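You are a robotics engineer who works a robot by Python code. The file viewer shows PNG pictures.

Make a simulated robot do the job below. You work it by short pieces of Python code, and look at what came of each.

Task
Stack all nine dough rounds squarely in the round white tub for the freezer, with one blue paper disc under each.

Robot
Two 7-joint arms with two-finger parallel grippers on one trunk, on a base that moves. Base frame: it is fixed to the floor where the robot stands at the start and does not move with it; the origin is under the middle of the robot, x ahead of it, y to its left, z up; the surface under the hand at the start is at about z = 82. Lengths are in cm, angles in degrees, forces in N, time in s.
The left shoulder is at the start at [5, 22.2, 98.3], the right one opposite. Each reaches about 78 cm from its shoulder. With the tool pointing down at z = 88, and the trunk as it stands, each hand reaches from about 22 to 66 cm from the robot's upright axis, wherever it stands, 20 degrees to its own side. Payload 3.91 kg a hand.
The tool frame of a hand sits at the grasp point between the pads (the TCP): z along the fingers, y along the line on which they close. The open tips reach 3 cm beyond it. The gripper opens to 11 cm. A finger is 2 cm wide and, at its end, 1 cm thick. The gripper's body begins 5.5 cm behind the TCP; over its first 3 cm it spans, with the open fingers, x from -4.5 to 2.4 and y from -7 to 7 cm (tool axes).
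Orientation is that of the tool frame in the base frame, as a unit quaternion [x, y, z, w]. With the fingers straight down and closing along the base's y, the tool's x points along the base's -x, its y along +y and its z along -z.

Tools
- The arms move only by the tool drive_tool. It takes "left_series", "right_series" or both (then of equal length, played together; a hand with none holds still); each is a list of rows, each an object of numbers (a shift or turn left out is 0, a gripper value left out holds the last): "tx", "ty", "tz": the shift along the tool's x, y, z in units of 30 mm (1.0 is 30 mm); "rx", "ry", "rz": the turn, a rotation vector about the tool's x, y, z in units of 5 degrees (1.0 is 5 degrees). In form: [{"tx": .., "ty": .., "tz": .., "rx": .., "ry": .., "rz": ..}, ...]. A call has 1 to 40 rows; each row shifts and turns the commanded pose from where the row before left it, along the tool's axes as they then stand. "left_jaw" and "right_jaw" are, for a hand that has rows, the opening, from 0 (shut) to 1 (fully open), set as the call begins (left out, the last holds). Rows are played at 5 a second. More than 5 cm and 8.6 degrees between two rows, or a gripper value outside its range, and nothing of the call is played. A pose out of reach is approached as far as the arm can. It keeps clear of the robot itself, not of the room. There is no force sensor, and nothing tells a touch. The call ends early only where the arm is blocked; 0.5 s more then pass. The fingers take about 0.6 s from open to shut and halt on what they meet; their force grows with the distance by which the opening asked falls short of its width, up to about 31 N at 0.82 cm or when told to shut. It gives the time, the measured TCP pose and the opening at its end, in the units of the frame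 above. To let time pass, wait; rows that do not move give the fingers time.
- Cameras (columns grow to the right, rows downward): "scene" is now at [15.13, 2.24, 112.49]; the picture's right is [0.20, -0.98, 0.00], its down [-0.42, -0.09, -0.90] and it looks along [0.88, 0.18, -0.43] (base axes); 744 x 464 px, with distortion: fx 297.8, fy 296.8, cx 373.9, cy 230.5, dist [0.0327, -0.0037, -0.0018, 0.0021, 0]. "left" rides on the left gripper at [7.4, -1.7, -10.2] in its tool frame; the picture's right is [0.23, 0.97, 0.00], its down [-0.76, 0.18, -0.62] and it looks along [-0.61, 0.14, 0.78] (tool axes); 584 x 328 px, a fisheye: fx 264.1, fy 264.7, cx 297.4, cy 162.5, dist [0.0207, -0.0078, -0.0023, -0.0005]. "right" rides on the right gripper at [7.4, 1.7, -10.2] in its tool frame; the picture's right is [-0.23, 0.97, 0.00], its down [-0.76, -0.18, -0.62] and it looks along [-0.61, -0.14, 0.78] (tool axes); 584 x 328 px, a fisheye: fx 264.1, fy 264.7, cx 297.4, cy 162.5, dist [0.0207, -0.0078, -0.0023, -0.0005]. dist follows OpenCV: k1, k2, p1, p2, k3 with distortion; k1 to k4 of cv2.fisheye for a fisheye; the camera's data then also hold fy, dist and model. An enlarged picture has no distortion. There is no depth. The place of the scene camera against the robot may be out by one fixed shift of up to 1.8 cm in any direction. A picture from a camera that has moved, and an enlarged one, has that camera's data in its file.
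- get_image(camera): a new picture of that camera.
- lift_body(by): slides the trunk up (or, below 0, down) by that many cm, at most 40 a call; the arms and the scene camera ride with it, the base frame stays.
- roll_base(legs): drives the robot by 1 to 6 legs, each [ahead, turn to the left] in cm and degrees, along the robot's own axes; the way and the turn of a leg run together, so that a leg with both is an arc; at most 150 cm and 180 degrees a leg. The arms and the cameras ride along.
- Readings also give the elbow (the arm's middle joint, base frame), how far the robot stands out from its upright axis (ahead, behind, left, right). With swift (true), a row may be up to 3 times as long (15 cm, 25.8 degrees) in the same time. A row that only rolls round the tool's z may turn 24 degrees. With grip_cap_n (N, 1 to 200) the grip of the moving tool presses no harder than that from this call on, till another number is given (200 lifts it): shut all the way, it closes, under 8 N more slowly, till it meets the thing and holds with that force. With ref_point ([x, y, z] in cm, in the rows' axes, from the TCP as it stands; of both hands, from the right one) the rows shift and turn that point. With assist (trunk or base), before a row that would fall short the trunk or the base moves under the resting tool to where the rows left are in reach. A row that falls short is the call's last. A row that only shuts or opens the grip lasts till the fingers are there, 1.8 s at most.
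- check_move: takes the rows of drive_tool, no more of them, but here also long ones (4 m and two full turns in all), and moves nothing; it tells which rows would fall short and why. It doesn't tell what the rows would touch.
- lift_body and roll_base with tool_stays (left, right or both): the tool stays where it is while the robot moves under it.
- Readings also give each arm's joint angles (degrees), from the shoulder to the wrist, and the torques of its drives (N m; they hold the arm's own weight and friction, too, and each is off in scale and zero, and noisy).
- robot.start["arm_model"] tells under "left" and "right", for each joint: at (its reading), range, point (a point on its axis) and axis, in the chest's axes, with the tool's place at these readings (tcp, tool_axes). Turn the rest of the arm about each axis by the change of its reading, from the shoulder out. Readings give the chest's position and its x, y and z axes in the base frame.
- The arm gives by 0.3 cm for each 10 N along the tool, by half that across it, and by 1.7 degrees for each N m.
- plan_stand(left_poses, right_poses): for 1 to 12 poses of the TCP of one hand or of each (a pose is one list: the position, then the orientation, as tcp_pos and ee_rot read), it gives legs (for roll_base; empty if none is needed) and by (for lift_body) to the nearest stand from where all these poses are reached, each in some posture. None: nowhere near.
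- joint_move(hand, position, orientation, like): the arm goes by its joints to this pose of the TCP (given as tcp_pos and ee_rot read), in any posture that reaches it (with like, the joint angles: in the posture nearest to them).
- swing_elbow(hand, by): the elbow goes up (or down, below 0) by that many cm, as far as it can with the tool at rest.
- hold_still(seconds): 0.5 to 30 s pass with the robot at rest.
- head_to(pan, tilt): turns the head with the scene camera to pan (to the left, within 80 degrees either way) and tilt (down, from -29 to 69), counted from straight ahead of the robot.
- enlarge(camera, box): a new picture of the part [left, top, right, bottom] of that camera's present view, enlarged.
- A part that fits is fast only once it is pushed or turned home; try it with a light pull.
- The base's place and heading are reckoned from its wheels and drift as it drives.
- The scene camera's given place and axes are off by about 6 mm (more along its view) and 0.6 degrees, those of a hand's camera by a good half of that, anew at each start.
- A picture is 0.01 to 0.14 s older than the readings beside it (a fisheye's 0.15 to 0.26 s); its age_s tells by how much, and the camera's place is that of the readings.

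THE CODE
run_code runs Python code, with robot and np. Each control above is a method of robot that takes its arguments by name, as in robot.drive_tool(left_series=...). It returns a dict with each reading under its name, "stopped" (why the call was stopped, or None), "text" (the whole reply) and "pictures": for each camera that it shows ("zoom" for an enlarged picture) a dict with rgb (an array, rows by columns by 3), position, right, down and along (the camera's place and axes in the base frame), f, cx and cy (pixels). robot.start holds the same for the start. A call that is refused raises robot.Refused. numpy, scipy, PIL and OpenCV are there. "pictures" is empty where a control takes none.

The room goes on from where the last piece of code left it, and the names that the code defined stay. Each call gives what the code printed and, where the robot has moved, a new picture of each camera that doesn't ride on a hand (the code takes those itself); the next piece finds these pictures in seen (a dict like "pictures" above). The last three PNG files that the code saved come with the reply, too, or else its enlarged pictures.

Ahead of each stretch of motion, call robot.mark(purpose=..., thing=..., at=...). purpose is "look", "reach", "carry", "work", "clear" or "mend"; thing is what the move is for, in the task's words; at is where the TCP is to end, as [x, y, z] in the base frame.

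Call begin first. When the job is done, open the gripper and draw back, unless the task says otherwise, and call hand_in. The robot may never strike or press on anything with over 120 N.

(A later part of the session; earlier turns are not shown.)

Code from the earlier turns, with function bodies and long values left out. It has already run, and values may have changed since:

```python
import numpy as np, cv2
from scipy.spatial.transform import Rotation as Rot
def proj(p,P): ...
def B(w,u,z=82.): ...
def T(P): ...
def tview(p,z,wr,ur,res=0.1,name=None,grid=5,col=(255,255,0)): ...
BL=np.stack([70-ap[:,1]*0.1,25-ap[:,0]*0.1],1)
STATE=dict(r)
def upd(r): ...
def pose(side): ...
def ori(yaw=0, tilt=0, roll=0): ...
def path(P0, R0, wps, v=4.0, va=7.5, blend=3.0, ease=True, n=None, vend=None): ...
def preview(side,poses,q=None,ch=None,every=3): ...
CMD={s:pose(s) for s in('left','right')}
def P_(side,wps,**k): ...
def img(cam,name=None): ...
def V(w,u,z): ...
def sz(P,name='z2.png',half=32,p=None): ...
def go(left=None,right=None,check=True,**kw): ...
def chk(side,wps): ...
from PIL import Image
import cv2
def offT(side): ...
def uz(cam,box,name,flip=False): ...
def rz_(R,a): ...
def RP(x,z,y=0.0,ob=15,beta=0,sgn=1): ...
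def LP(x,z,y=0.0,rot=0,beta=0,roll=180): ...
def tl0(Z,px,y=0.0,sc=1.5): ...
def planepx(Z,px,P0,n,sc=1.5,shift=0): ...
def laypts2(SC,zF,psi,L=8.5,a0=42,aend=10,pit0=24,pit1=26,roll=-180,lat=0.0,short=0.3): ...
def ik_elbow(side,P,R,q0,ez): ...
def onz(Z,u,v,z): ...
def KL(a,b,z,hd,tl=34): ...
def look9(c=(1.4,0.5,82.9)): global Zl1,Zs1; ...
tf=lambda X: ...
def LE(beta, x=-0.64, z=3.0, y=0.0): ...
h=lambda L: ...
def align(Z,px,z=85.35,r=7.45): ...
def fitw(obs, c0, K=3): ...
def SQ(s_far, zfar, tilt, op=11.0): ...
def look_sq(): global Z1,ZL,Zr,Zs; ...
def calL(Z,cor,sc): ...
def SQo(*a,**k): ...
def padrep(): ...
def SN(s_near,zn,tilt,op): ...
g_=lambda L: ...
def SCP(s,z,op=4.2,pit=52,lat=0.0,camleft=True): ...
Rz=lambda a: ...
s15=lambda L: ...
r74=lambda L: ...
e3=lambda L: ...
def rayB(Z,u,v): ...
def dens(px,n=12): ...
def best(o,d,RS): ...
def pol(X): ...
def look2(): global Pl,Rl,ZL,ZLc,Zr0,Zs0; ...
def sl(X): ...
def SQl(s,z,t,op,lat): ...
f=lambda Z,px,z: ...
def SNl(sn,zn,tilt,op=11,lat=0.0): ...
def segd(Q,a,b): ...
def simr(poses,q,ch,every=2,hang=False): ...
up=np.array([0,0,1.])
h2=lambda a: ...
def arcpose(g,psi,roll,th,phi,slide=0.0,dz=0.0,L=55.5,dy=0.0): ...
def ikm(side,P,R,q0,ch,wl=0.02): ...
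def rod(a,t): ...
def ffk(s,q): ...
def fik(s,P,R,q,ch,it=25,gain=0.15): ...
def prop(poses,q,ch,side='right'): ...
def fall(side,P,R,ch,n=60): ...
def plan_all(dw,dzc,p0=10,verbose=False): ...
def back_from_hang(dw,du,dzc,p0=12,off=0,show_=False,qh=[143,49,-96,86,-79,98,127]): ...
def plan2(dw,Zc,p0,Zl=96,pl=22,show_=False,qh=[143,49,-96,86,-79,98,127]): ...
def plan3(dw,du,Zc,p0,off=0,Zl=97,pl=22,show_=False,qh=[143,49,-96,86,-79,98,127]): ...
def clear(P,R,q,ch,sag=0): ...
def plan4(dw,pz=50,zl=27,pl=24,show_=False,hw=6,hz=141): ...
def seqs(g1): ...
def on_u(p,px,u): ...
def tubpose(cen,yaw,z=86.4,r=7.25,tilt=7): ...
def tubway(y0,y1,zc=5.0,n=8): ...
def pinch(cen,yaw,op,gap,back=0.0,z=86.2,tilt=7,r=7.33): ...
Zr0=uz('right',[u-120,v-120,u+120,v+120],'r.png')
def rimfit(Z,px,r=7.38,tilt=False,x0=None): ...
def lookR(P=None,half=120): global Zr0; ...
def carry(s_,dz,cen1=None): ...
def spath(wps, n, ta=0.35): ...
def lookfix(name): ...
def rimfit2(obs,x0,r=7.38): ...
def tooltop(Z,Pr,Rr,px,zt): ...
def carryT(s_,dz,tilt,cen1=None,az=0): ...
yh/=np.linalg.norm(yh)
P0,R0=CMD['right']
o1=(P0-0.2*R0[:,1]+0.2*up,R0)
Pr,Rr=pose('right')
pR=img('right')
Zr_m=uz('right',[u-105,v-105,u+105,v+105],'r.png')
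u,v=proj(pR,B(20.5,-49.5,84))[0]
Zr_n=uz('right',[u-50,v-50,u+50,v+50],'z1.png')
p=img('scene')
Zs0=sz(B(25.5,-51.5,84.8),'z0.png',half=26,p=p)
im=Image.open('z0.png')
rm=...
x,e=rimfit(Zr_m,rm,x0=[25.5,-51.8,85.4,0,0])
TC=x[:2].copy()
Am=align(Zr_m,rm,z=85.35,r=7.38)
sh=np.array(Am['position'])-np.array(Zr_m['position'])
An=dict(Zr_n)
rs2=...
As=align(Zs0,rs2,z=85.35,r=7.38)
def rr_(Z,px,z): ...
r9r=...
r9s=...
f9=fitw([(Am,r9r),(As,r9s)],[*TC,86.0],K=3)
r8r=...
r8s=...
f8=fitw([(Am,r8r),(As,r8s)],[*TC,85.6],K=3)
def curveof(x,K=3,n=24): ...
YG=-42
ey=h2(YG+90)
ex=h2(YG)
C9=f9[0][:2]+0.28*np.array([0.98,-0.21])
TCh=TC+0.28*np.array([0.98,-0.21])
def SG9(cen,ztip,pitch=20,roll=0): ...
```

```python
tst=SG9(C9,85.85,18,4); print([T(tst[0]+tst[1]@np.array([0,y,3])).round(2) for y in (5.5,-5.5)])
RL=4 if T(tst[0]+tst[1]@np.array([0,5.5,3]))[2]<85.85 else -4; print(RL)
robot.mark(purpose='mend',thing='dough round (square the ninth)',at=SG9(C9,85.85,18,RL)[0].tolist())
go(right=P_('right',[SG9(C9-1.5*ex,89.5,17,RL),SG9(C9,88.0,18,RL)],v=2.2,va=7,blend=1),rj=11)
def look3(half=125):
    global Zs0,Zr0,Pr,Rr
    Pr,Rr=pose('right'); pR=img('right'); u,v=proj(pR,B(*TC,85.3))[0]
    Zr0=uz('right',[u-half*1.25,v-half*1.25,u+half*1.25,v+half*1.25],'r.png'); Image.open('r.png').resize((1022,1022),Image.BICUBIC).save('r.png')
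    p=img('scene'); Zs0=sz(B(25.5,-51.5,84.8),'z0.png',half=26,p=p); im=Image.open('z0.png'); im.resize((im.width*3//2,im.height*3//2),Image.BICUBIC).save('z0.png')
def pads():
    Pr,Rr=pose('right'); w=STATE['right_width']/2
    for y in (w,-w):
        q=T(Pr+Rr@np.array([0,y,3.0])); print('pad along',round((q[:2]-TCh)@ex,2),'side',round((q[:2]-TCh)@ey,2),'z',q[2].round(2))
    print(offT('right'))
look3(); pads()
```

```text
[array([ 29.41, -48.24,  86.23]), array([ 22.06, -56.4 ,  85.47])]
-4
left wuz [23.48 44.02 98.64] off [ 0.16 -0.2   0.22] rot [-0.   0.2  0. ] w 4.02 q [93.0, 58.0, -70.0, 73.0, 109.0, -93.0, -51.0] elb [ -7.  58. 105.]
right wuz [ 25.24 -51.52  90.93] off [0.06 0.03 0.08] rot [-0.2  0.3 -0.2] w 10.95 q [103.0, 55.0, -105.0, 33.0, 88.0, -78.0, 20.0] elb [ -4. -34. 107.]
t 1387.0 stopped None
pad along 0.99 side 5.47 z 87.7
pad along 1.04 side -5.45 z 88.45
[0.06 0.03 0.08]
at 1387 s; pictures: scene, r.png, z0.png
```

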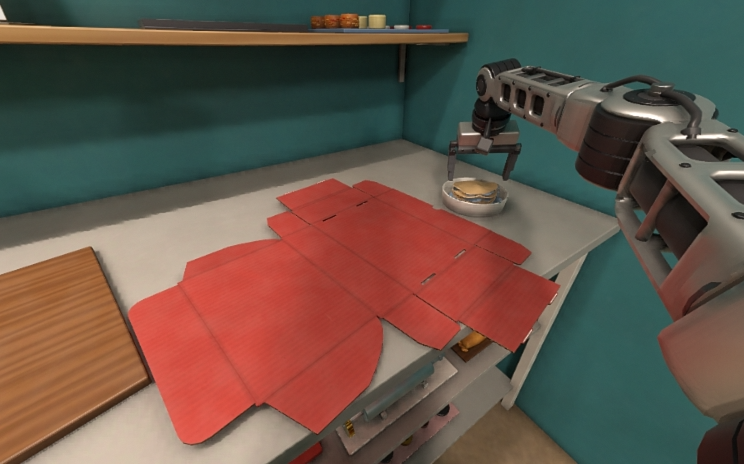

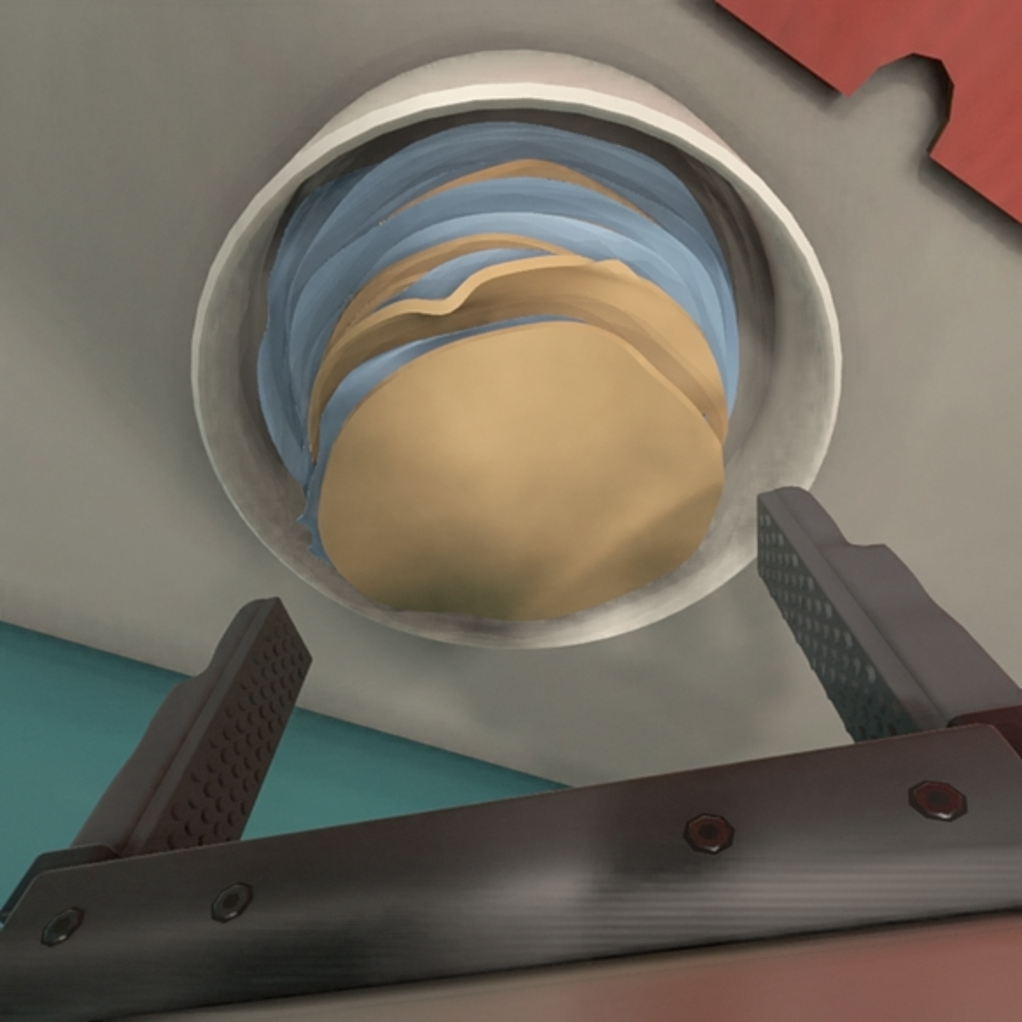

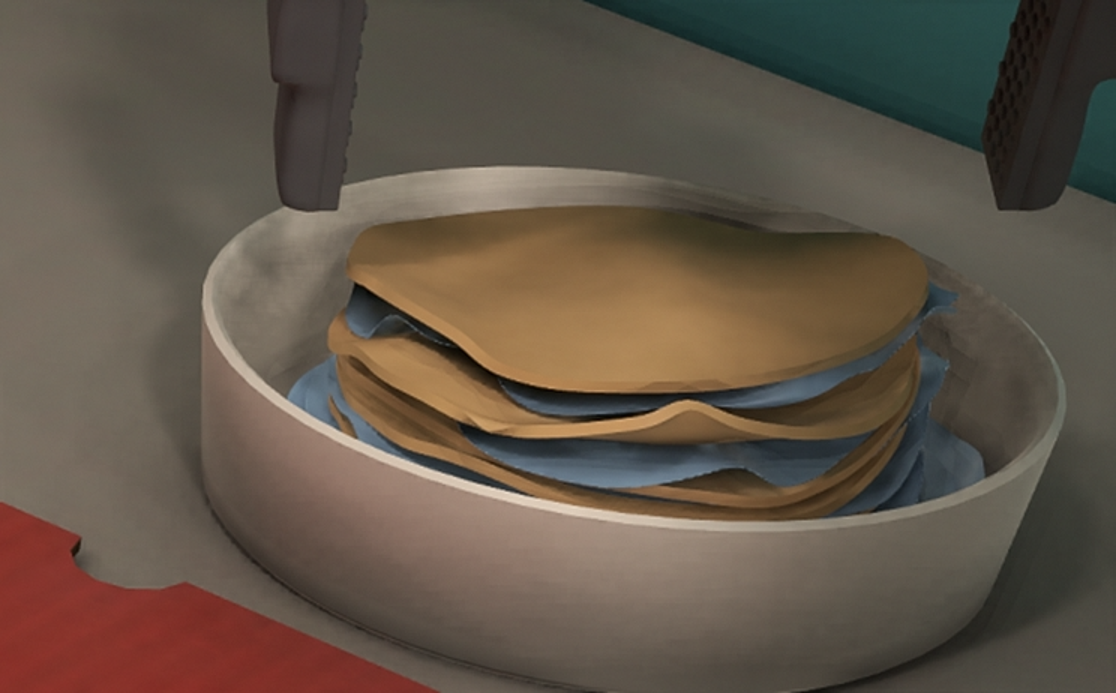

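```python
rn=r74([(191,360),(203,290),(245,215),(310,148),(400,102),(520,83),(620,94),(710,135),(790,205),(830,285),(842,360),(832,440),(810,488),(755,557),(690,605),(600,640),(520,649),(440,640),(360,615),(280,565),(220,485),(198,420)])
x,e=rimfit(Zr0,rn,x0=[25,-51.6,85.4,0,0]); print('rim in this view',x[:3].round(2),e)
for y,x_,ob in ((5.475,1,(757,495)),(5.475,-1,(758,572)),(-5.475,1,(278,598)),(-5.475,-1,(312,660))):
    print((proj(Zr0,Pr+Rr@np.array([x_,y,3.0]))[0]*1.75).round(),ob)
An2=align(Zr0,rn,z=85.35,r=7.38)
rs3=[(u+5/1.5,v-6/1.5) for u,v in rs2]+s15([(1065,390),(1040,330),(960,270)]); As=align(Zs0,rs3,z=85.35,r=7.38)
r9n=r74([(319,510),(325,455),(360,400),(420,355),(500,330),(570,322),(615,335),(670,385),(715,430),(724,480),(705,540),(660,585),(590,610),(520,620),(440,613),(380,602),(335,565)])
r9s=s15([(346,270),(365,232),(455,218),(605,205),(685,214),(750,232),(875,235),(910,249),(927,280),(900,325),(825,366),(745,386),(625,390),(525,379),(475,349),(425,314)])
f9=fitw([(Am,r9r),(An2,r9n),(As,r9s)],[*TC,86.0],K=3); print('r9',f9[0][:4],f9[0][:2]-TC,f9[2]); a_,r_,z_=curveof(f9[0]); print([(int(round(a)),round(float(z),1)) for a,z in zip(a_,z_)])
def edge3(pa,Za,pb,Zb,zr=(82.2,87)):
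    RS=[rayB(Zb,*p) for p in dens(pb,10)]; out=[]
    for p_ in pa:
        o,d=rayB(Za,*p_); cand=[]
        for o2,d2 in RS:
            n=np.cross(d,d2); dist=abs((o2-o)@n)/np.linalg.norm(n); t=np.linalg.lstsq(np.c_[d,-d2],o2-o,rcond=None)[0][0]; X=o+t*d
            if zr[0]<X[2]<zr[1]: cand.append((dist,X))
        if cand:
            dist,X=min(cand,key=lambda x:x[0]); out.append((*[float(v) for v in pol(X)],round(dist,2)))
    return out
print('round a',edge3(r74([(540,70),(455,180),(405,340),(385,480)]),An,r74([(380,222),(440,186),(520,160),(560,166),(610,192),(650,220)]),An2))
print('d2',edge3(r74([(400,120),(315,330),(290,520),(320,740)]),An,r74([(285,300),(310,235),(360,180),(430,136),(500,122),(580,133),(650,170),(700,230),(735,320)]),An2))
print('d5',edge3(r74([(560,95),(450,265),(380,560),(372,760)]),An,r74([(290,370),(300,300),(340,245),(400,208),(480,181),(540,178),(600,195),(660,230),(700,275)]),An2))
print('r6',edge3(r74([(600,240),(520,360),(460,600),(470,780)]),An,r74([(312,400),(335,325),(380,275),(440,243),(490,233),(540,240),(570,252)]),An2))
print('r8',edge3(r74([(710,115),(600,315),(520,620),(505,780)]),An,r74([(312,440),(330,360),(370,318),(420,300),(480,270),(560,255),(620,262),(680,305),(715,370)]),An2))
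```

```text
rim in this view [ 25.06 -51.89  85.31] 0.048
[777. 486.] (757, 495)
[776. 568.] (758, 572)
[295. 589.] (278, 598)
[330. 656.] (312, 660)
[-0.31  0.36  0.04] 0.05
[ 0.47 -0.21 -0.23] 0.05
r9 [ 25.47 -52.21  85.98   4.96] [ 0.72 -0.68] 0.08
[(0, 85.3), (15, 85.5), (30, 85.7), (45, 85.9), (60, 86.1), (75, 86.2), (90, 86.2), (105, 86.2), (120, 86.1), (135, 86.1), (150, 86.2), (165, 86.4), (180, 86.7), (195, 86.9), (210, 86.9), (225, 86.8), (240, 86.5), (255, 86.1), (270, 85.7), (285, 85.4), (300, 85.2), (315, 85.1), (330, 85.1), (345, 85.2)]
round a [(117.0, 5.45, 82.93, np.float64(0.13)), (126.0, 5.63, 83.23, np.float64(0.01)), (137.0, 5.64, 83.75, np.float64(0.01)), (148.0, 5.43, 83.39, np.float64(0.0))]
d2 [(125.0, 6.18, 83.1, np.float64(0.06)), (140.0, 6.12, 82.84, np.float64(0.03)), (153.0, 6.11, 83.09, np.float64(0.0)), (160.0, 6.35, 85.97, np.float64(0.11))]
d5 [(117.0, 5.13, 82.64, np.float64(0.07)), (132.0, 5.43, 83.4, np.float64(0.02)), (155.0, 5.38, 83.3, np.float64(0.06)), (171.0, 5.67, 83.7, np.float64(0.02))]
r6 [(124.0, 4.77, 84.29, np.float64(0.05)), (135.0, 5.01, 84.61, np.float64(0.02)), (154.0, 5.07, 84.81, np.float64(0.0)), (164.0, 5.26, 86.03, np.float64(0.03))]
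r8 [(114.0, 5.1, 85.56, np.float64(0.05)), (128.0, 5.22, 86.33, np.float64(0.03)), (149.0, 5.15, 86.75, np.float64(0.02)), (161.0, 5.19, 86.87, np.float64(0.02))]
at 1387 s; pictures: none, as the robot has not moved
```

```python
Cg=TCh+1.08*ex
go(right=P_('right',[SG9(Cg-0.1*ey,85.8,18,RL)],v=0.7),quiet=True); pads()
go(right=[SG9(Cg-0.03*ey,85.8,18,RL)],rj=10.2,quiet=True)
go(right=[SG9(Cg+0.02*ey,85.82,18,RL)],rj=9.6,quiet=True)
pads(); look3()
```

```text
pad along 0.97 side 5.51 z 85.6
pad along 1.0 side -5.42 z 86.34
[0.02 0.16 0.17]
pad along 0.97 side 4.81 z 85.65
pad along 0.99 side -4.76 z 86.29
[-0.07  0.06  0.15]
at 1389 s; pictures: scene, r.png, z0.png
```

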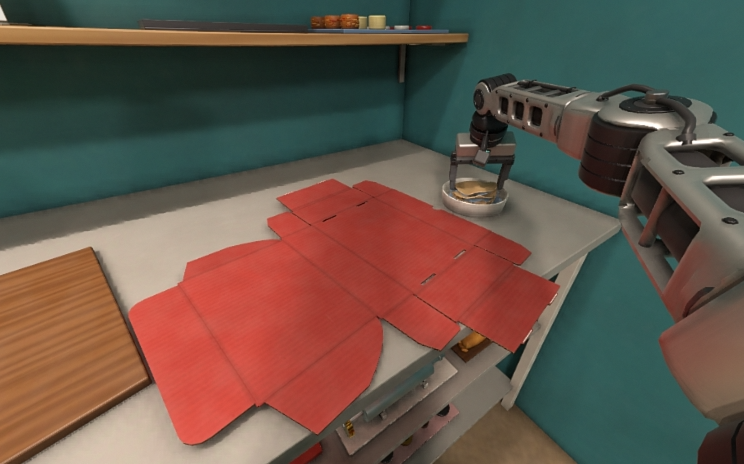

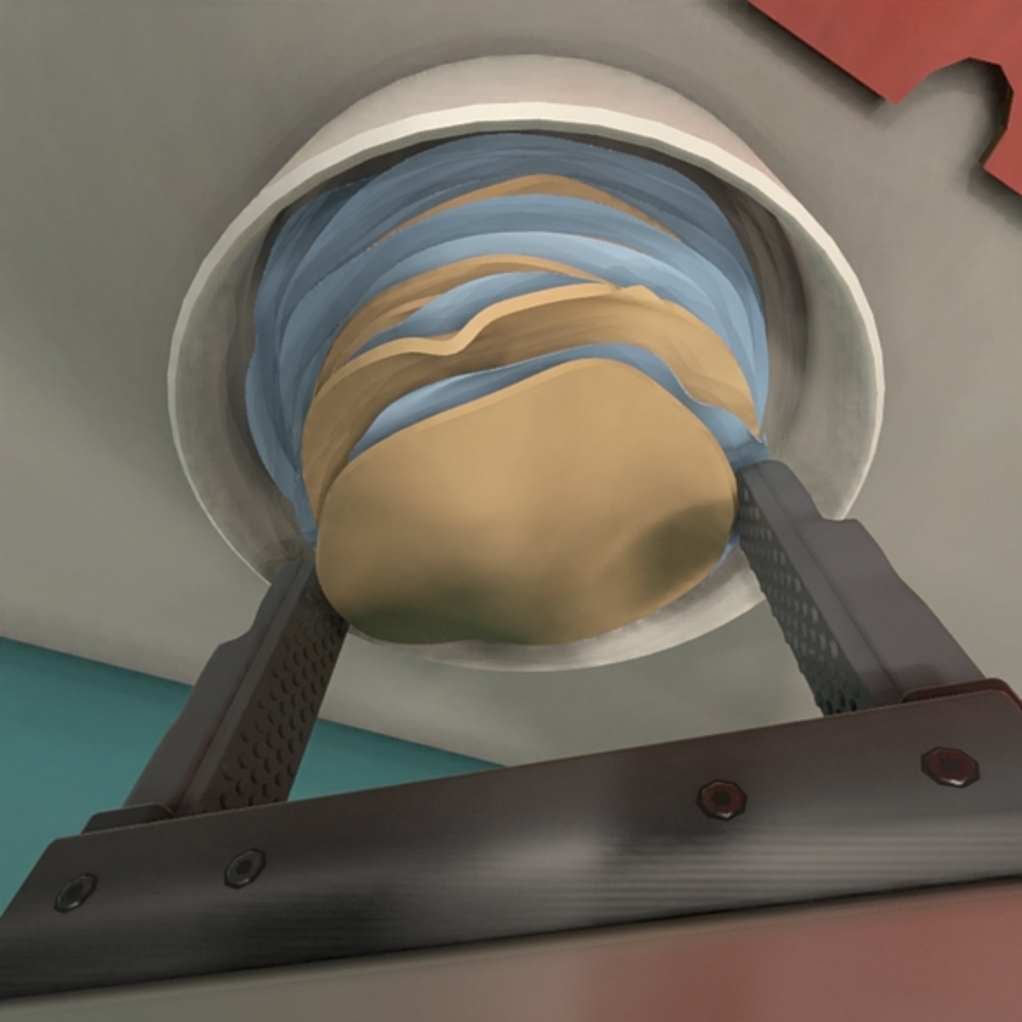

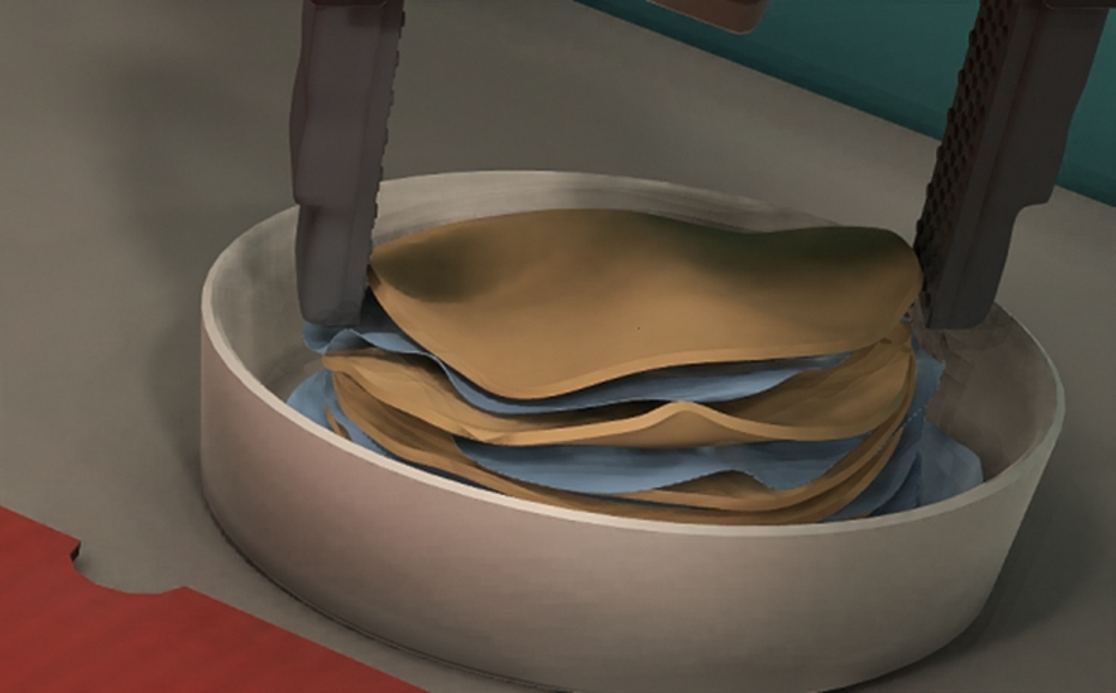

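```python
go(right=P_('right',[SG9(TCh+0.0*ex+0.0*ey,85.82,18,RL)],v=0.3),quiet=True)
pads(); look3()
```

```text
pad along -0.13 side 4.62 z 85.64
pad along -0.11 side -4.95 z 86.28
[-0.19 -0.05  0.14]
at 1391 s; pictures: scene, r.png, z0.png
```

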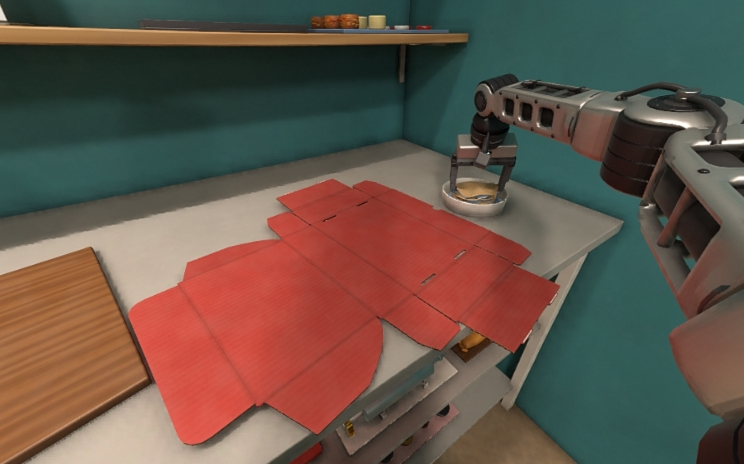

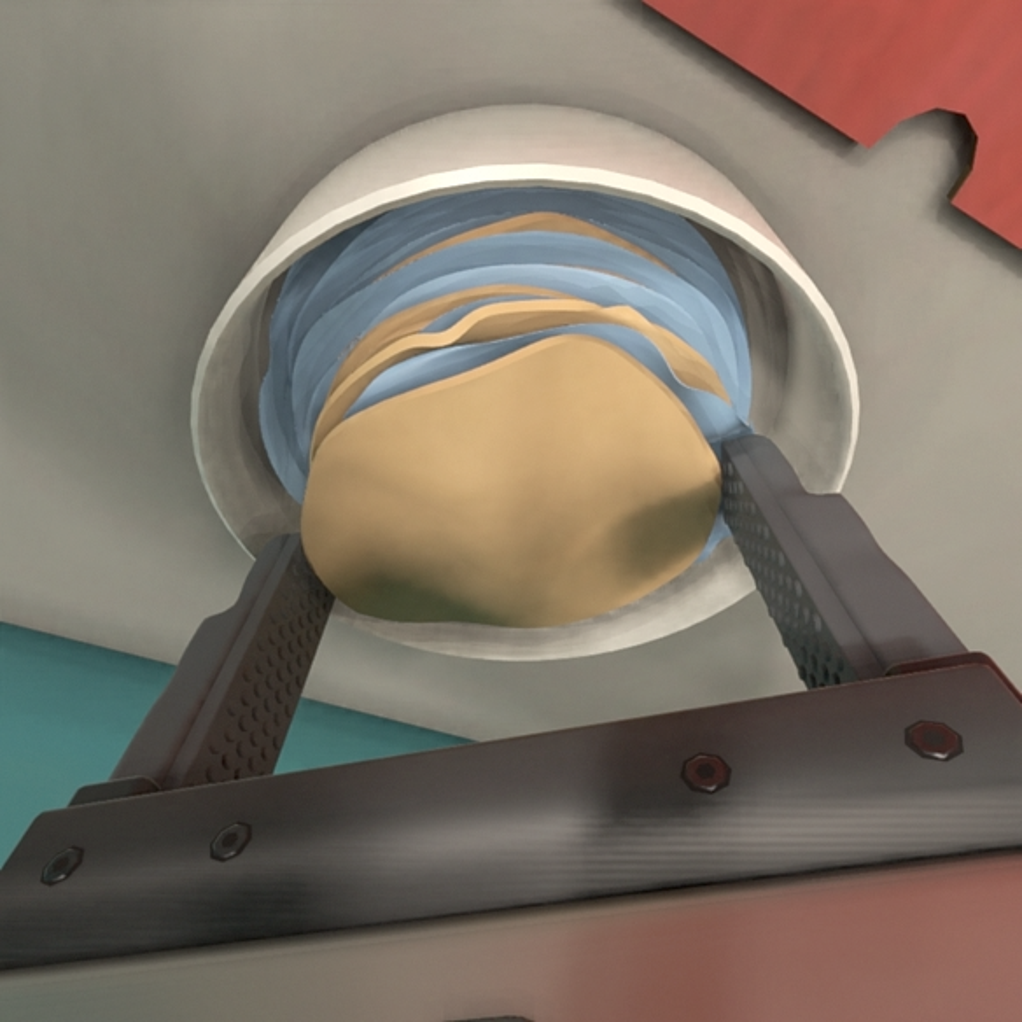

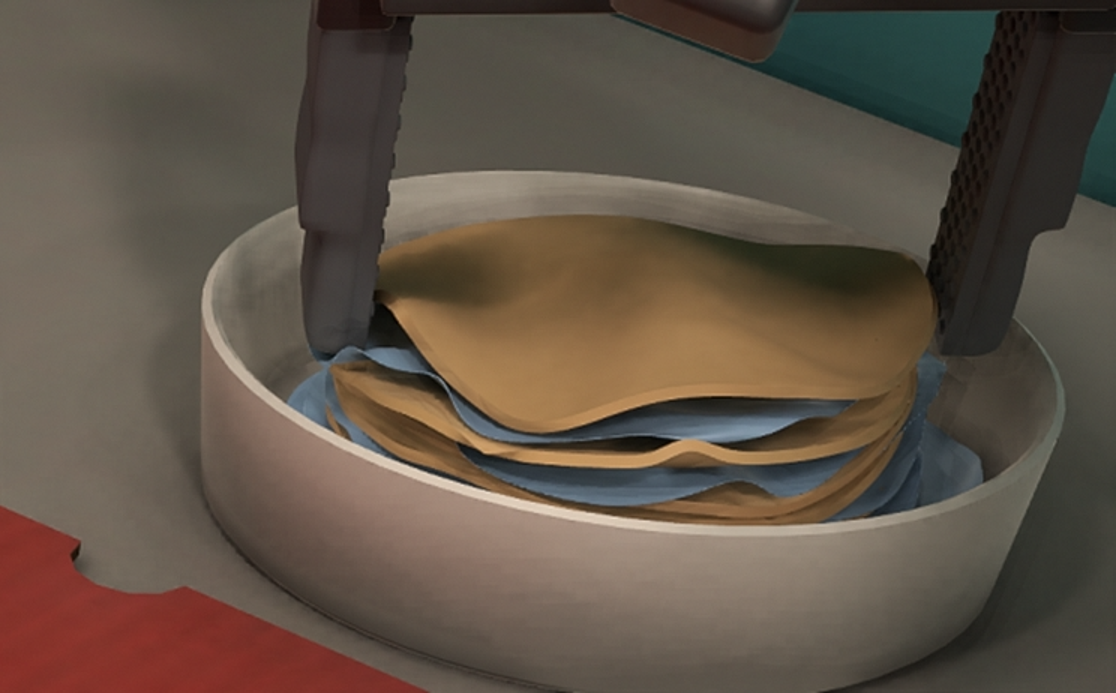

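```python
go(right=P_('right',[SG9(TCh-0.2*ex+0.05*ey,85.85,18,RL)],v=0.2),quiet=True); pads()
robot.mark(purpose='clear',thing='dough rounds (stack)',at=SG9(TCh,90,18,RL)[0].tolist())
go(right=[SG9(TCh-0.2*ex+0.05*ey,85.95,18,RL)]*2,rj=11,quiet=True)
go(right=P_('right',[SG9(TCh-0.2*ex+0.05*ey,89.0,18,RL)],v=1.2),quiet=True)
pads(); look3()
```

```text
pad along -0.35 side 4.66 z 85.67
pad along -0.32 side -4.91 z 86.31
[-0.21 -0.05  0.14]
pad along -0.4 side 5.52 z 88.89
pad along -0.35 side -5.44 z 89.63
[-0.14  0.1   0.26]
at 1394 s; pictures: scene, r.png, z0.png
```

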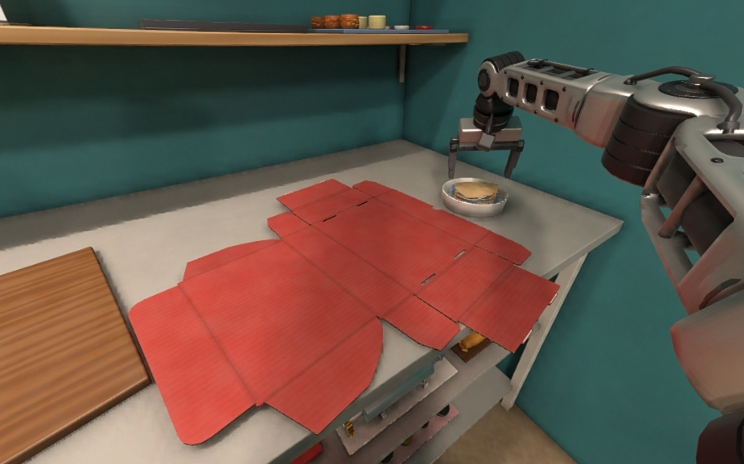

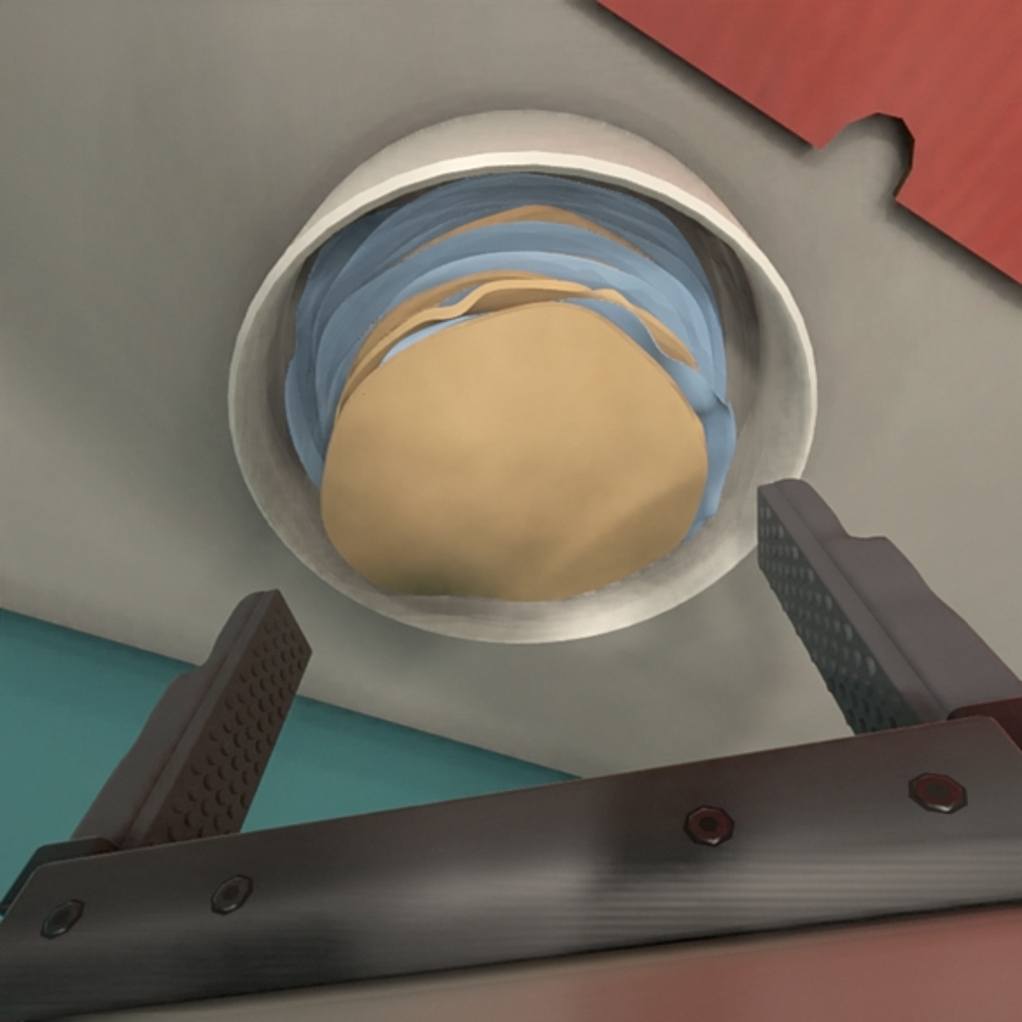

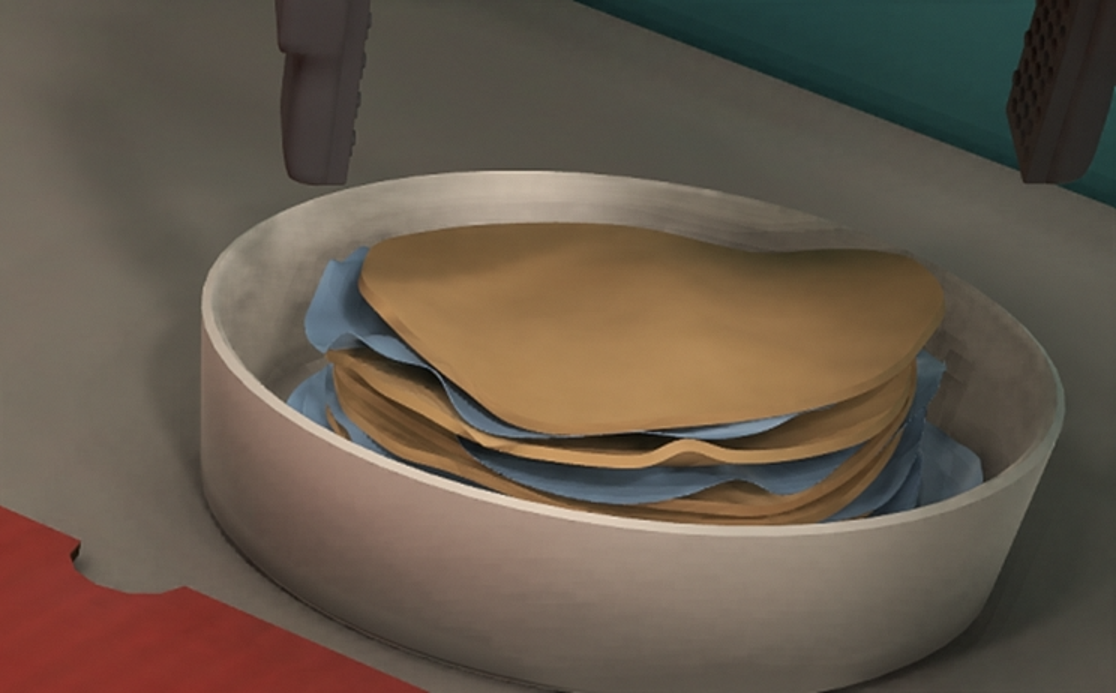

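```python
rn=r74([(228,400),(238,335),(275,265),(335,207),(420,168),(530,152),(630,164),(710,202),(775,262),(808,330),(818,400),(805,470),(755,552),(700,595),(610,632),(530,642),(450,636),(380,614),(305,567),(252,500),(234,450)])
x,e=rimfit(Zr0,rn,x0=[25,-51.6,85.4,0,0]); print('rim in this view',x[:3].round(2),e)
An3=align(Zr0,rn,z=85.35,r=7.38)
rs4=[(u,v+5/1.5) for u,v in rs3]; As=align(Zs0,rs4,z=85.35,r=7.38)
r9n=r74([(321,500),(328,445),(350,398),(390,360),(450,327),(510,308),(560,302),(605,320),(655,362),(695,415),(708,465),(697,520),(655,565),(590,595),(520,601),(450,595),(380,590),(338,555)])
r9s=s15([(360,280),(375,243),(450,228),(560,222),(660,232),(740,251),(860,250),(920,258),(943,295),(925,340),(870,388),(780,414),(660,428),(560,432),(500,415),(450,372),(400,330)])
f9=fitw([(An3,r9n),(As,r9s)],[*TC,86.0],K=3); print('r9',f9[0][:4],f9[0][:2]-TC,f9[2]); a_,r_,z_=curveof(f9[0]); print([(int(round(a)),round(float(z),1)) for a,z in zip(a_,z_)])
d9s=s15([(365,247),(332,262),(315,290),(305,325),(322,352),(350,336),(400,342),(435,372),(460,415),(500,436),(550,438)])
print('disc9 left',edge3(r74([(692,538),(715,515),(730,470),(735,435),(727,403),(700,375),(660,350),(640,320),(610,303),(570,298)]),An3,d9s,As,zr=(84.5,87)))
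print('disc9 near',edge3(r74([(383,362),(400,342),(430,327),(465,319)]),An3,s15([(650,433),(700,438),(750,436),(790,420),(810,408)]),As,zr=(84.5,87)))
print('r8',edge3(r74([(338,410),(360,360),(400,322),(445,310),(490,284),(560,283),(612,292),(660,322),(695,365)]),An3,s15([(330,358),(370,385),(430,420),(490,452),(570,464),(640,462),(685,445),(730,458),(800,458),(860,440),(905,405),(916,365)]),As,zr=(84.5,87)))
```

```text
rim in this view [ 25.16 -51.74  85.64] 0.047
[-0.41  0.21 -0.29] 0.05
[ 0.47 -0.18 -0.2 ] 0.05
r9 [ 24.69 -51.7   86.04   4.93] [-0.06 -0.17] 0.08
[(0, 85.8), (15, 86.0), (30, 86.1), (45, 86.2), (60, 86.1), (75, 86.0), (90, 85.9), (105, 85.8), (120, 85.8), (135, 85.8), (150, 86.0), (165, 86.3), (180, 86.7), (195, 86.9), (210, 87.0), (225, 87.0), (240, 86.7), (255, 86.3), (270, 85.8), (285, 85.4), (300, 85.2), (315, 85.2), (330, 85.3), (345, 85.5)]
disc9 left [(16.0, 5.15, 85.65, np.float64(0.01)), (24.0, 5.48, 85.43, np.float64(0.0)), (38.0, 5.51, 85.11, np.float64(0.0)), (50.0, 5.49, 85.16, np.float64(0.01)), (66.0, 5.38, 85.8, np.float64(0.0)), (81.0, 5.29, 86.36, np.float64(0.04)), (90.0, 4.96, 85.9, np.float64(0.01)), (97.0, 5.09, 85.52, np.float64(0.02)), (105.0, 5.09, 85.41, np.float64(0.03)), (115.0, 5.04, 85.56, np.float64(0.07))]
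disc9 near [(162.0, 4.96, 86.23, np.float64(0.01)), (156.0, 5.04, 86.1, np.float64(0.01)), (149.0, 4.94, 85.89, np.float64(0.02)), (140.0, 4.83, 85.84, np.float64(0.0))]
r8 [(187.0, 4.97, 85.56, np.float64(0.02)), (170.0, 5.1, 85.54, np.float64(0.04)), (156.0, 5.17, 85.58, np.float64(0.05)), (144.0, 5.04, 85.67, np.float64(0.01)), (133.0, 5.3, 85.61, np.float64(0.03)), (117.0, 5.12, 85.21, np.float64(0.05)), (105.0, 5.17, 85.09, np.float64(0.01)), (92.0, 5.18, 85.25, np.float64(0.02)), (76.0, 5.08, 85.18, np.float64(0.05))]
at 1394 s; pictures: none, as the robot has not moved
```

```python
pr_=(B(6,-36,103),ori(-42,20)); pl_=(B(10,42,103),ori(-60,28))
robot.mark(purpose='clear',thing='round white tub with the stack',at=pr_[0].tolist())
psr=P_('right',[(CMD['right'][0]+4*up-V(*ex,0)*2,CMD['right'][1]),pr_],v=3.5,blend=2); psl=P_('left',[pl_],n=len(psr))
go(right=psr,left=psl,lj=11,rj=11)
r=upd(robot.head_to(pan=-24,tilt=28))
p=img('scene'); Image.fromarray(p['rgb']).resize((1116,696),Image.BICUBIC).save('z1.png')
im=tview(p,82.3,(-15,60),(-65,35),res=0.1,name=None,grid=5)
pts=np.stack([(35-BL[:,1])/0.1,(60-BL[:,0])/0.1],1).astype(np.int32); cv2.polylines(im,[pts],True,(0,255,0),1)
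cv2.circle(im,(int((35+51.3)/0.1),int((60-26.2)/0.1)),69,(0,255,0),1); Image.fromarray(im).save('t.png')
Zs0=sz(B(25.5,-51.5,84.8),'z0.png',half=28,p=p); im=Image.open('z0.png'); im.resize((im.width*3//2,im.height*3//2),Image.BICUBIC).save('z0.png')
```

```text
left wuz [ 10.08  41.95 103.11] off [ 0.08 -0.05  0.11] rot [-0.1 -0.3  0.1] w 10.99 q [96.0, 78.0, -63.0, 109.0, 115.0, -94.0, -23.0] elb [-16.  62. 105.]
right wuz [  5.74 -35.82 103.19] off [-0.26  0.18  0.19] rot [ 0.1 -0.  -0.1] w 10.98 q [129.0, 89.0, -93.0, 112.0, 85.0, -115.0, 60.0] elb [-21. -41. 105.]
t 1396.0 stopped None
at 1397 s; pictures: scene, z1.png, t.png, z0.png
```

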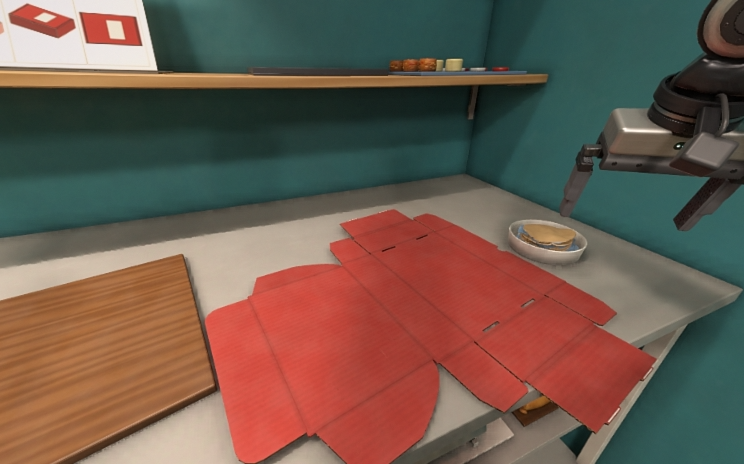

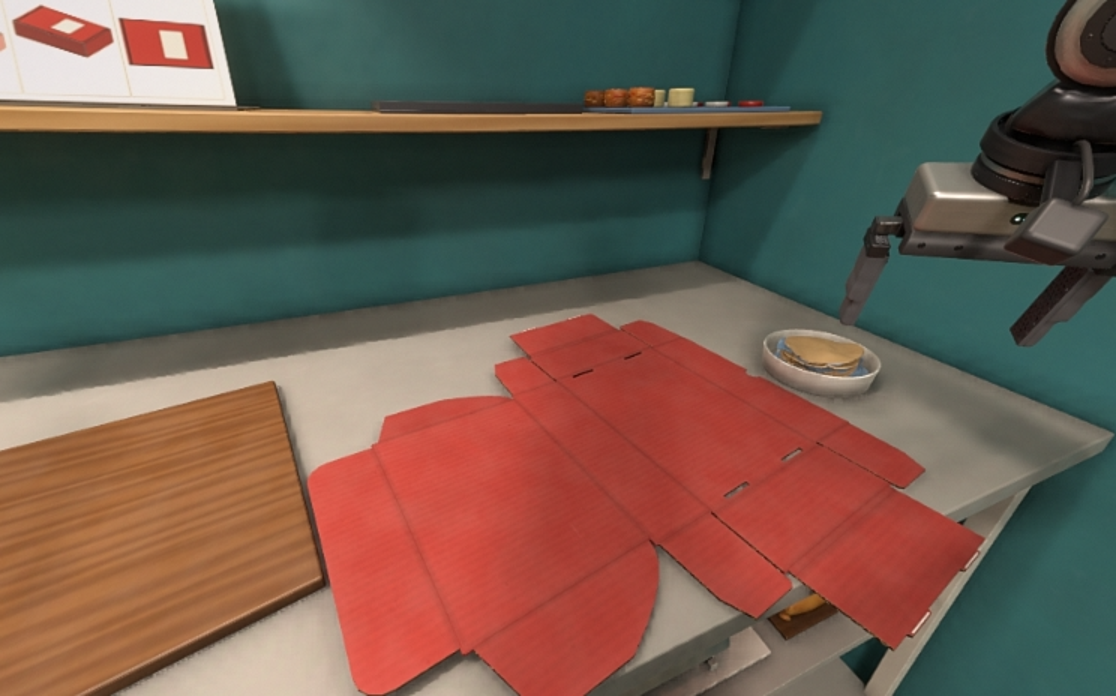

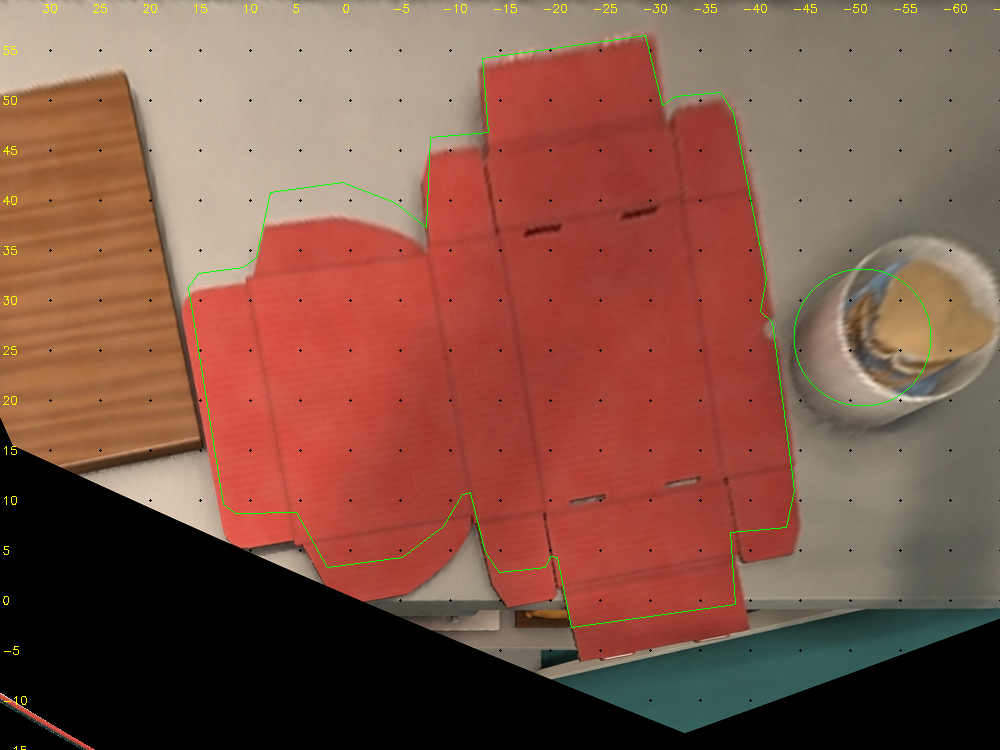

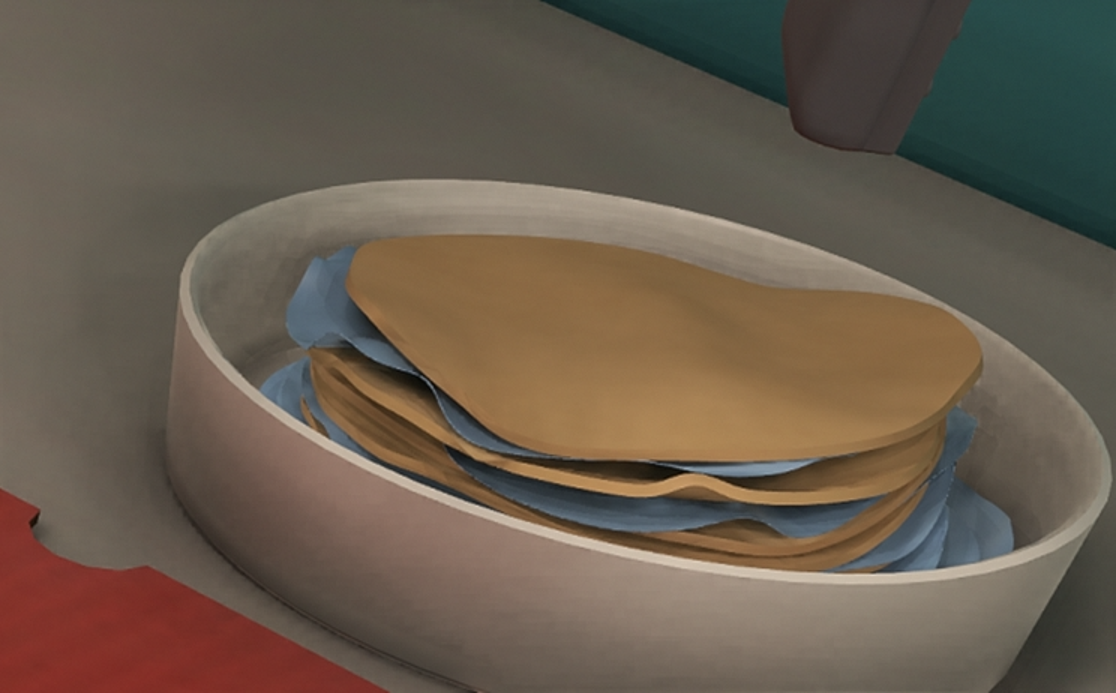

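Request:
hand_in()

```text
Handed in.
```

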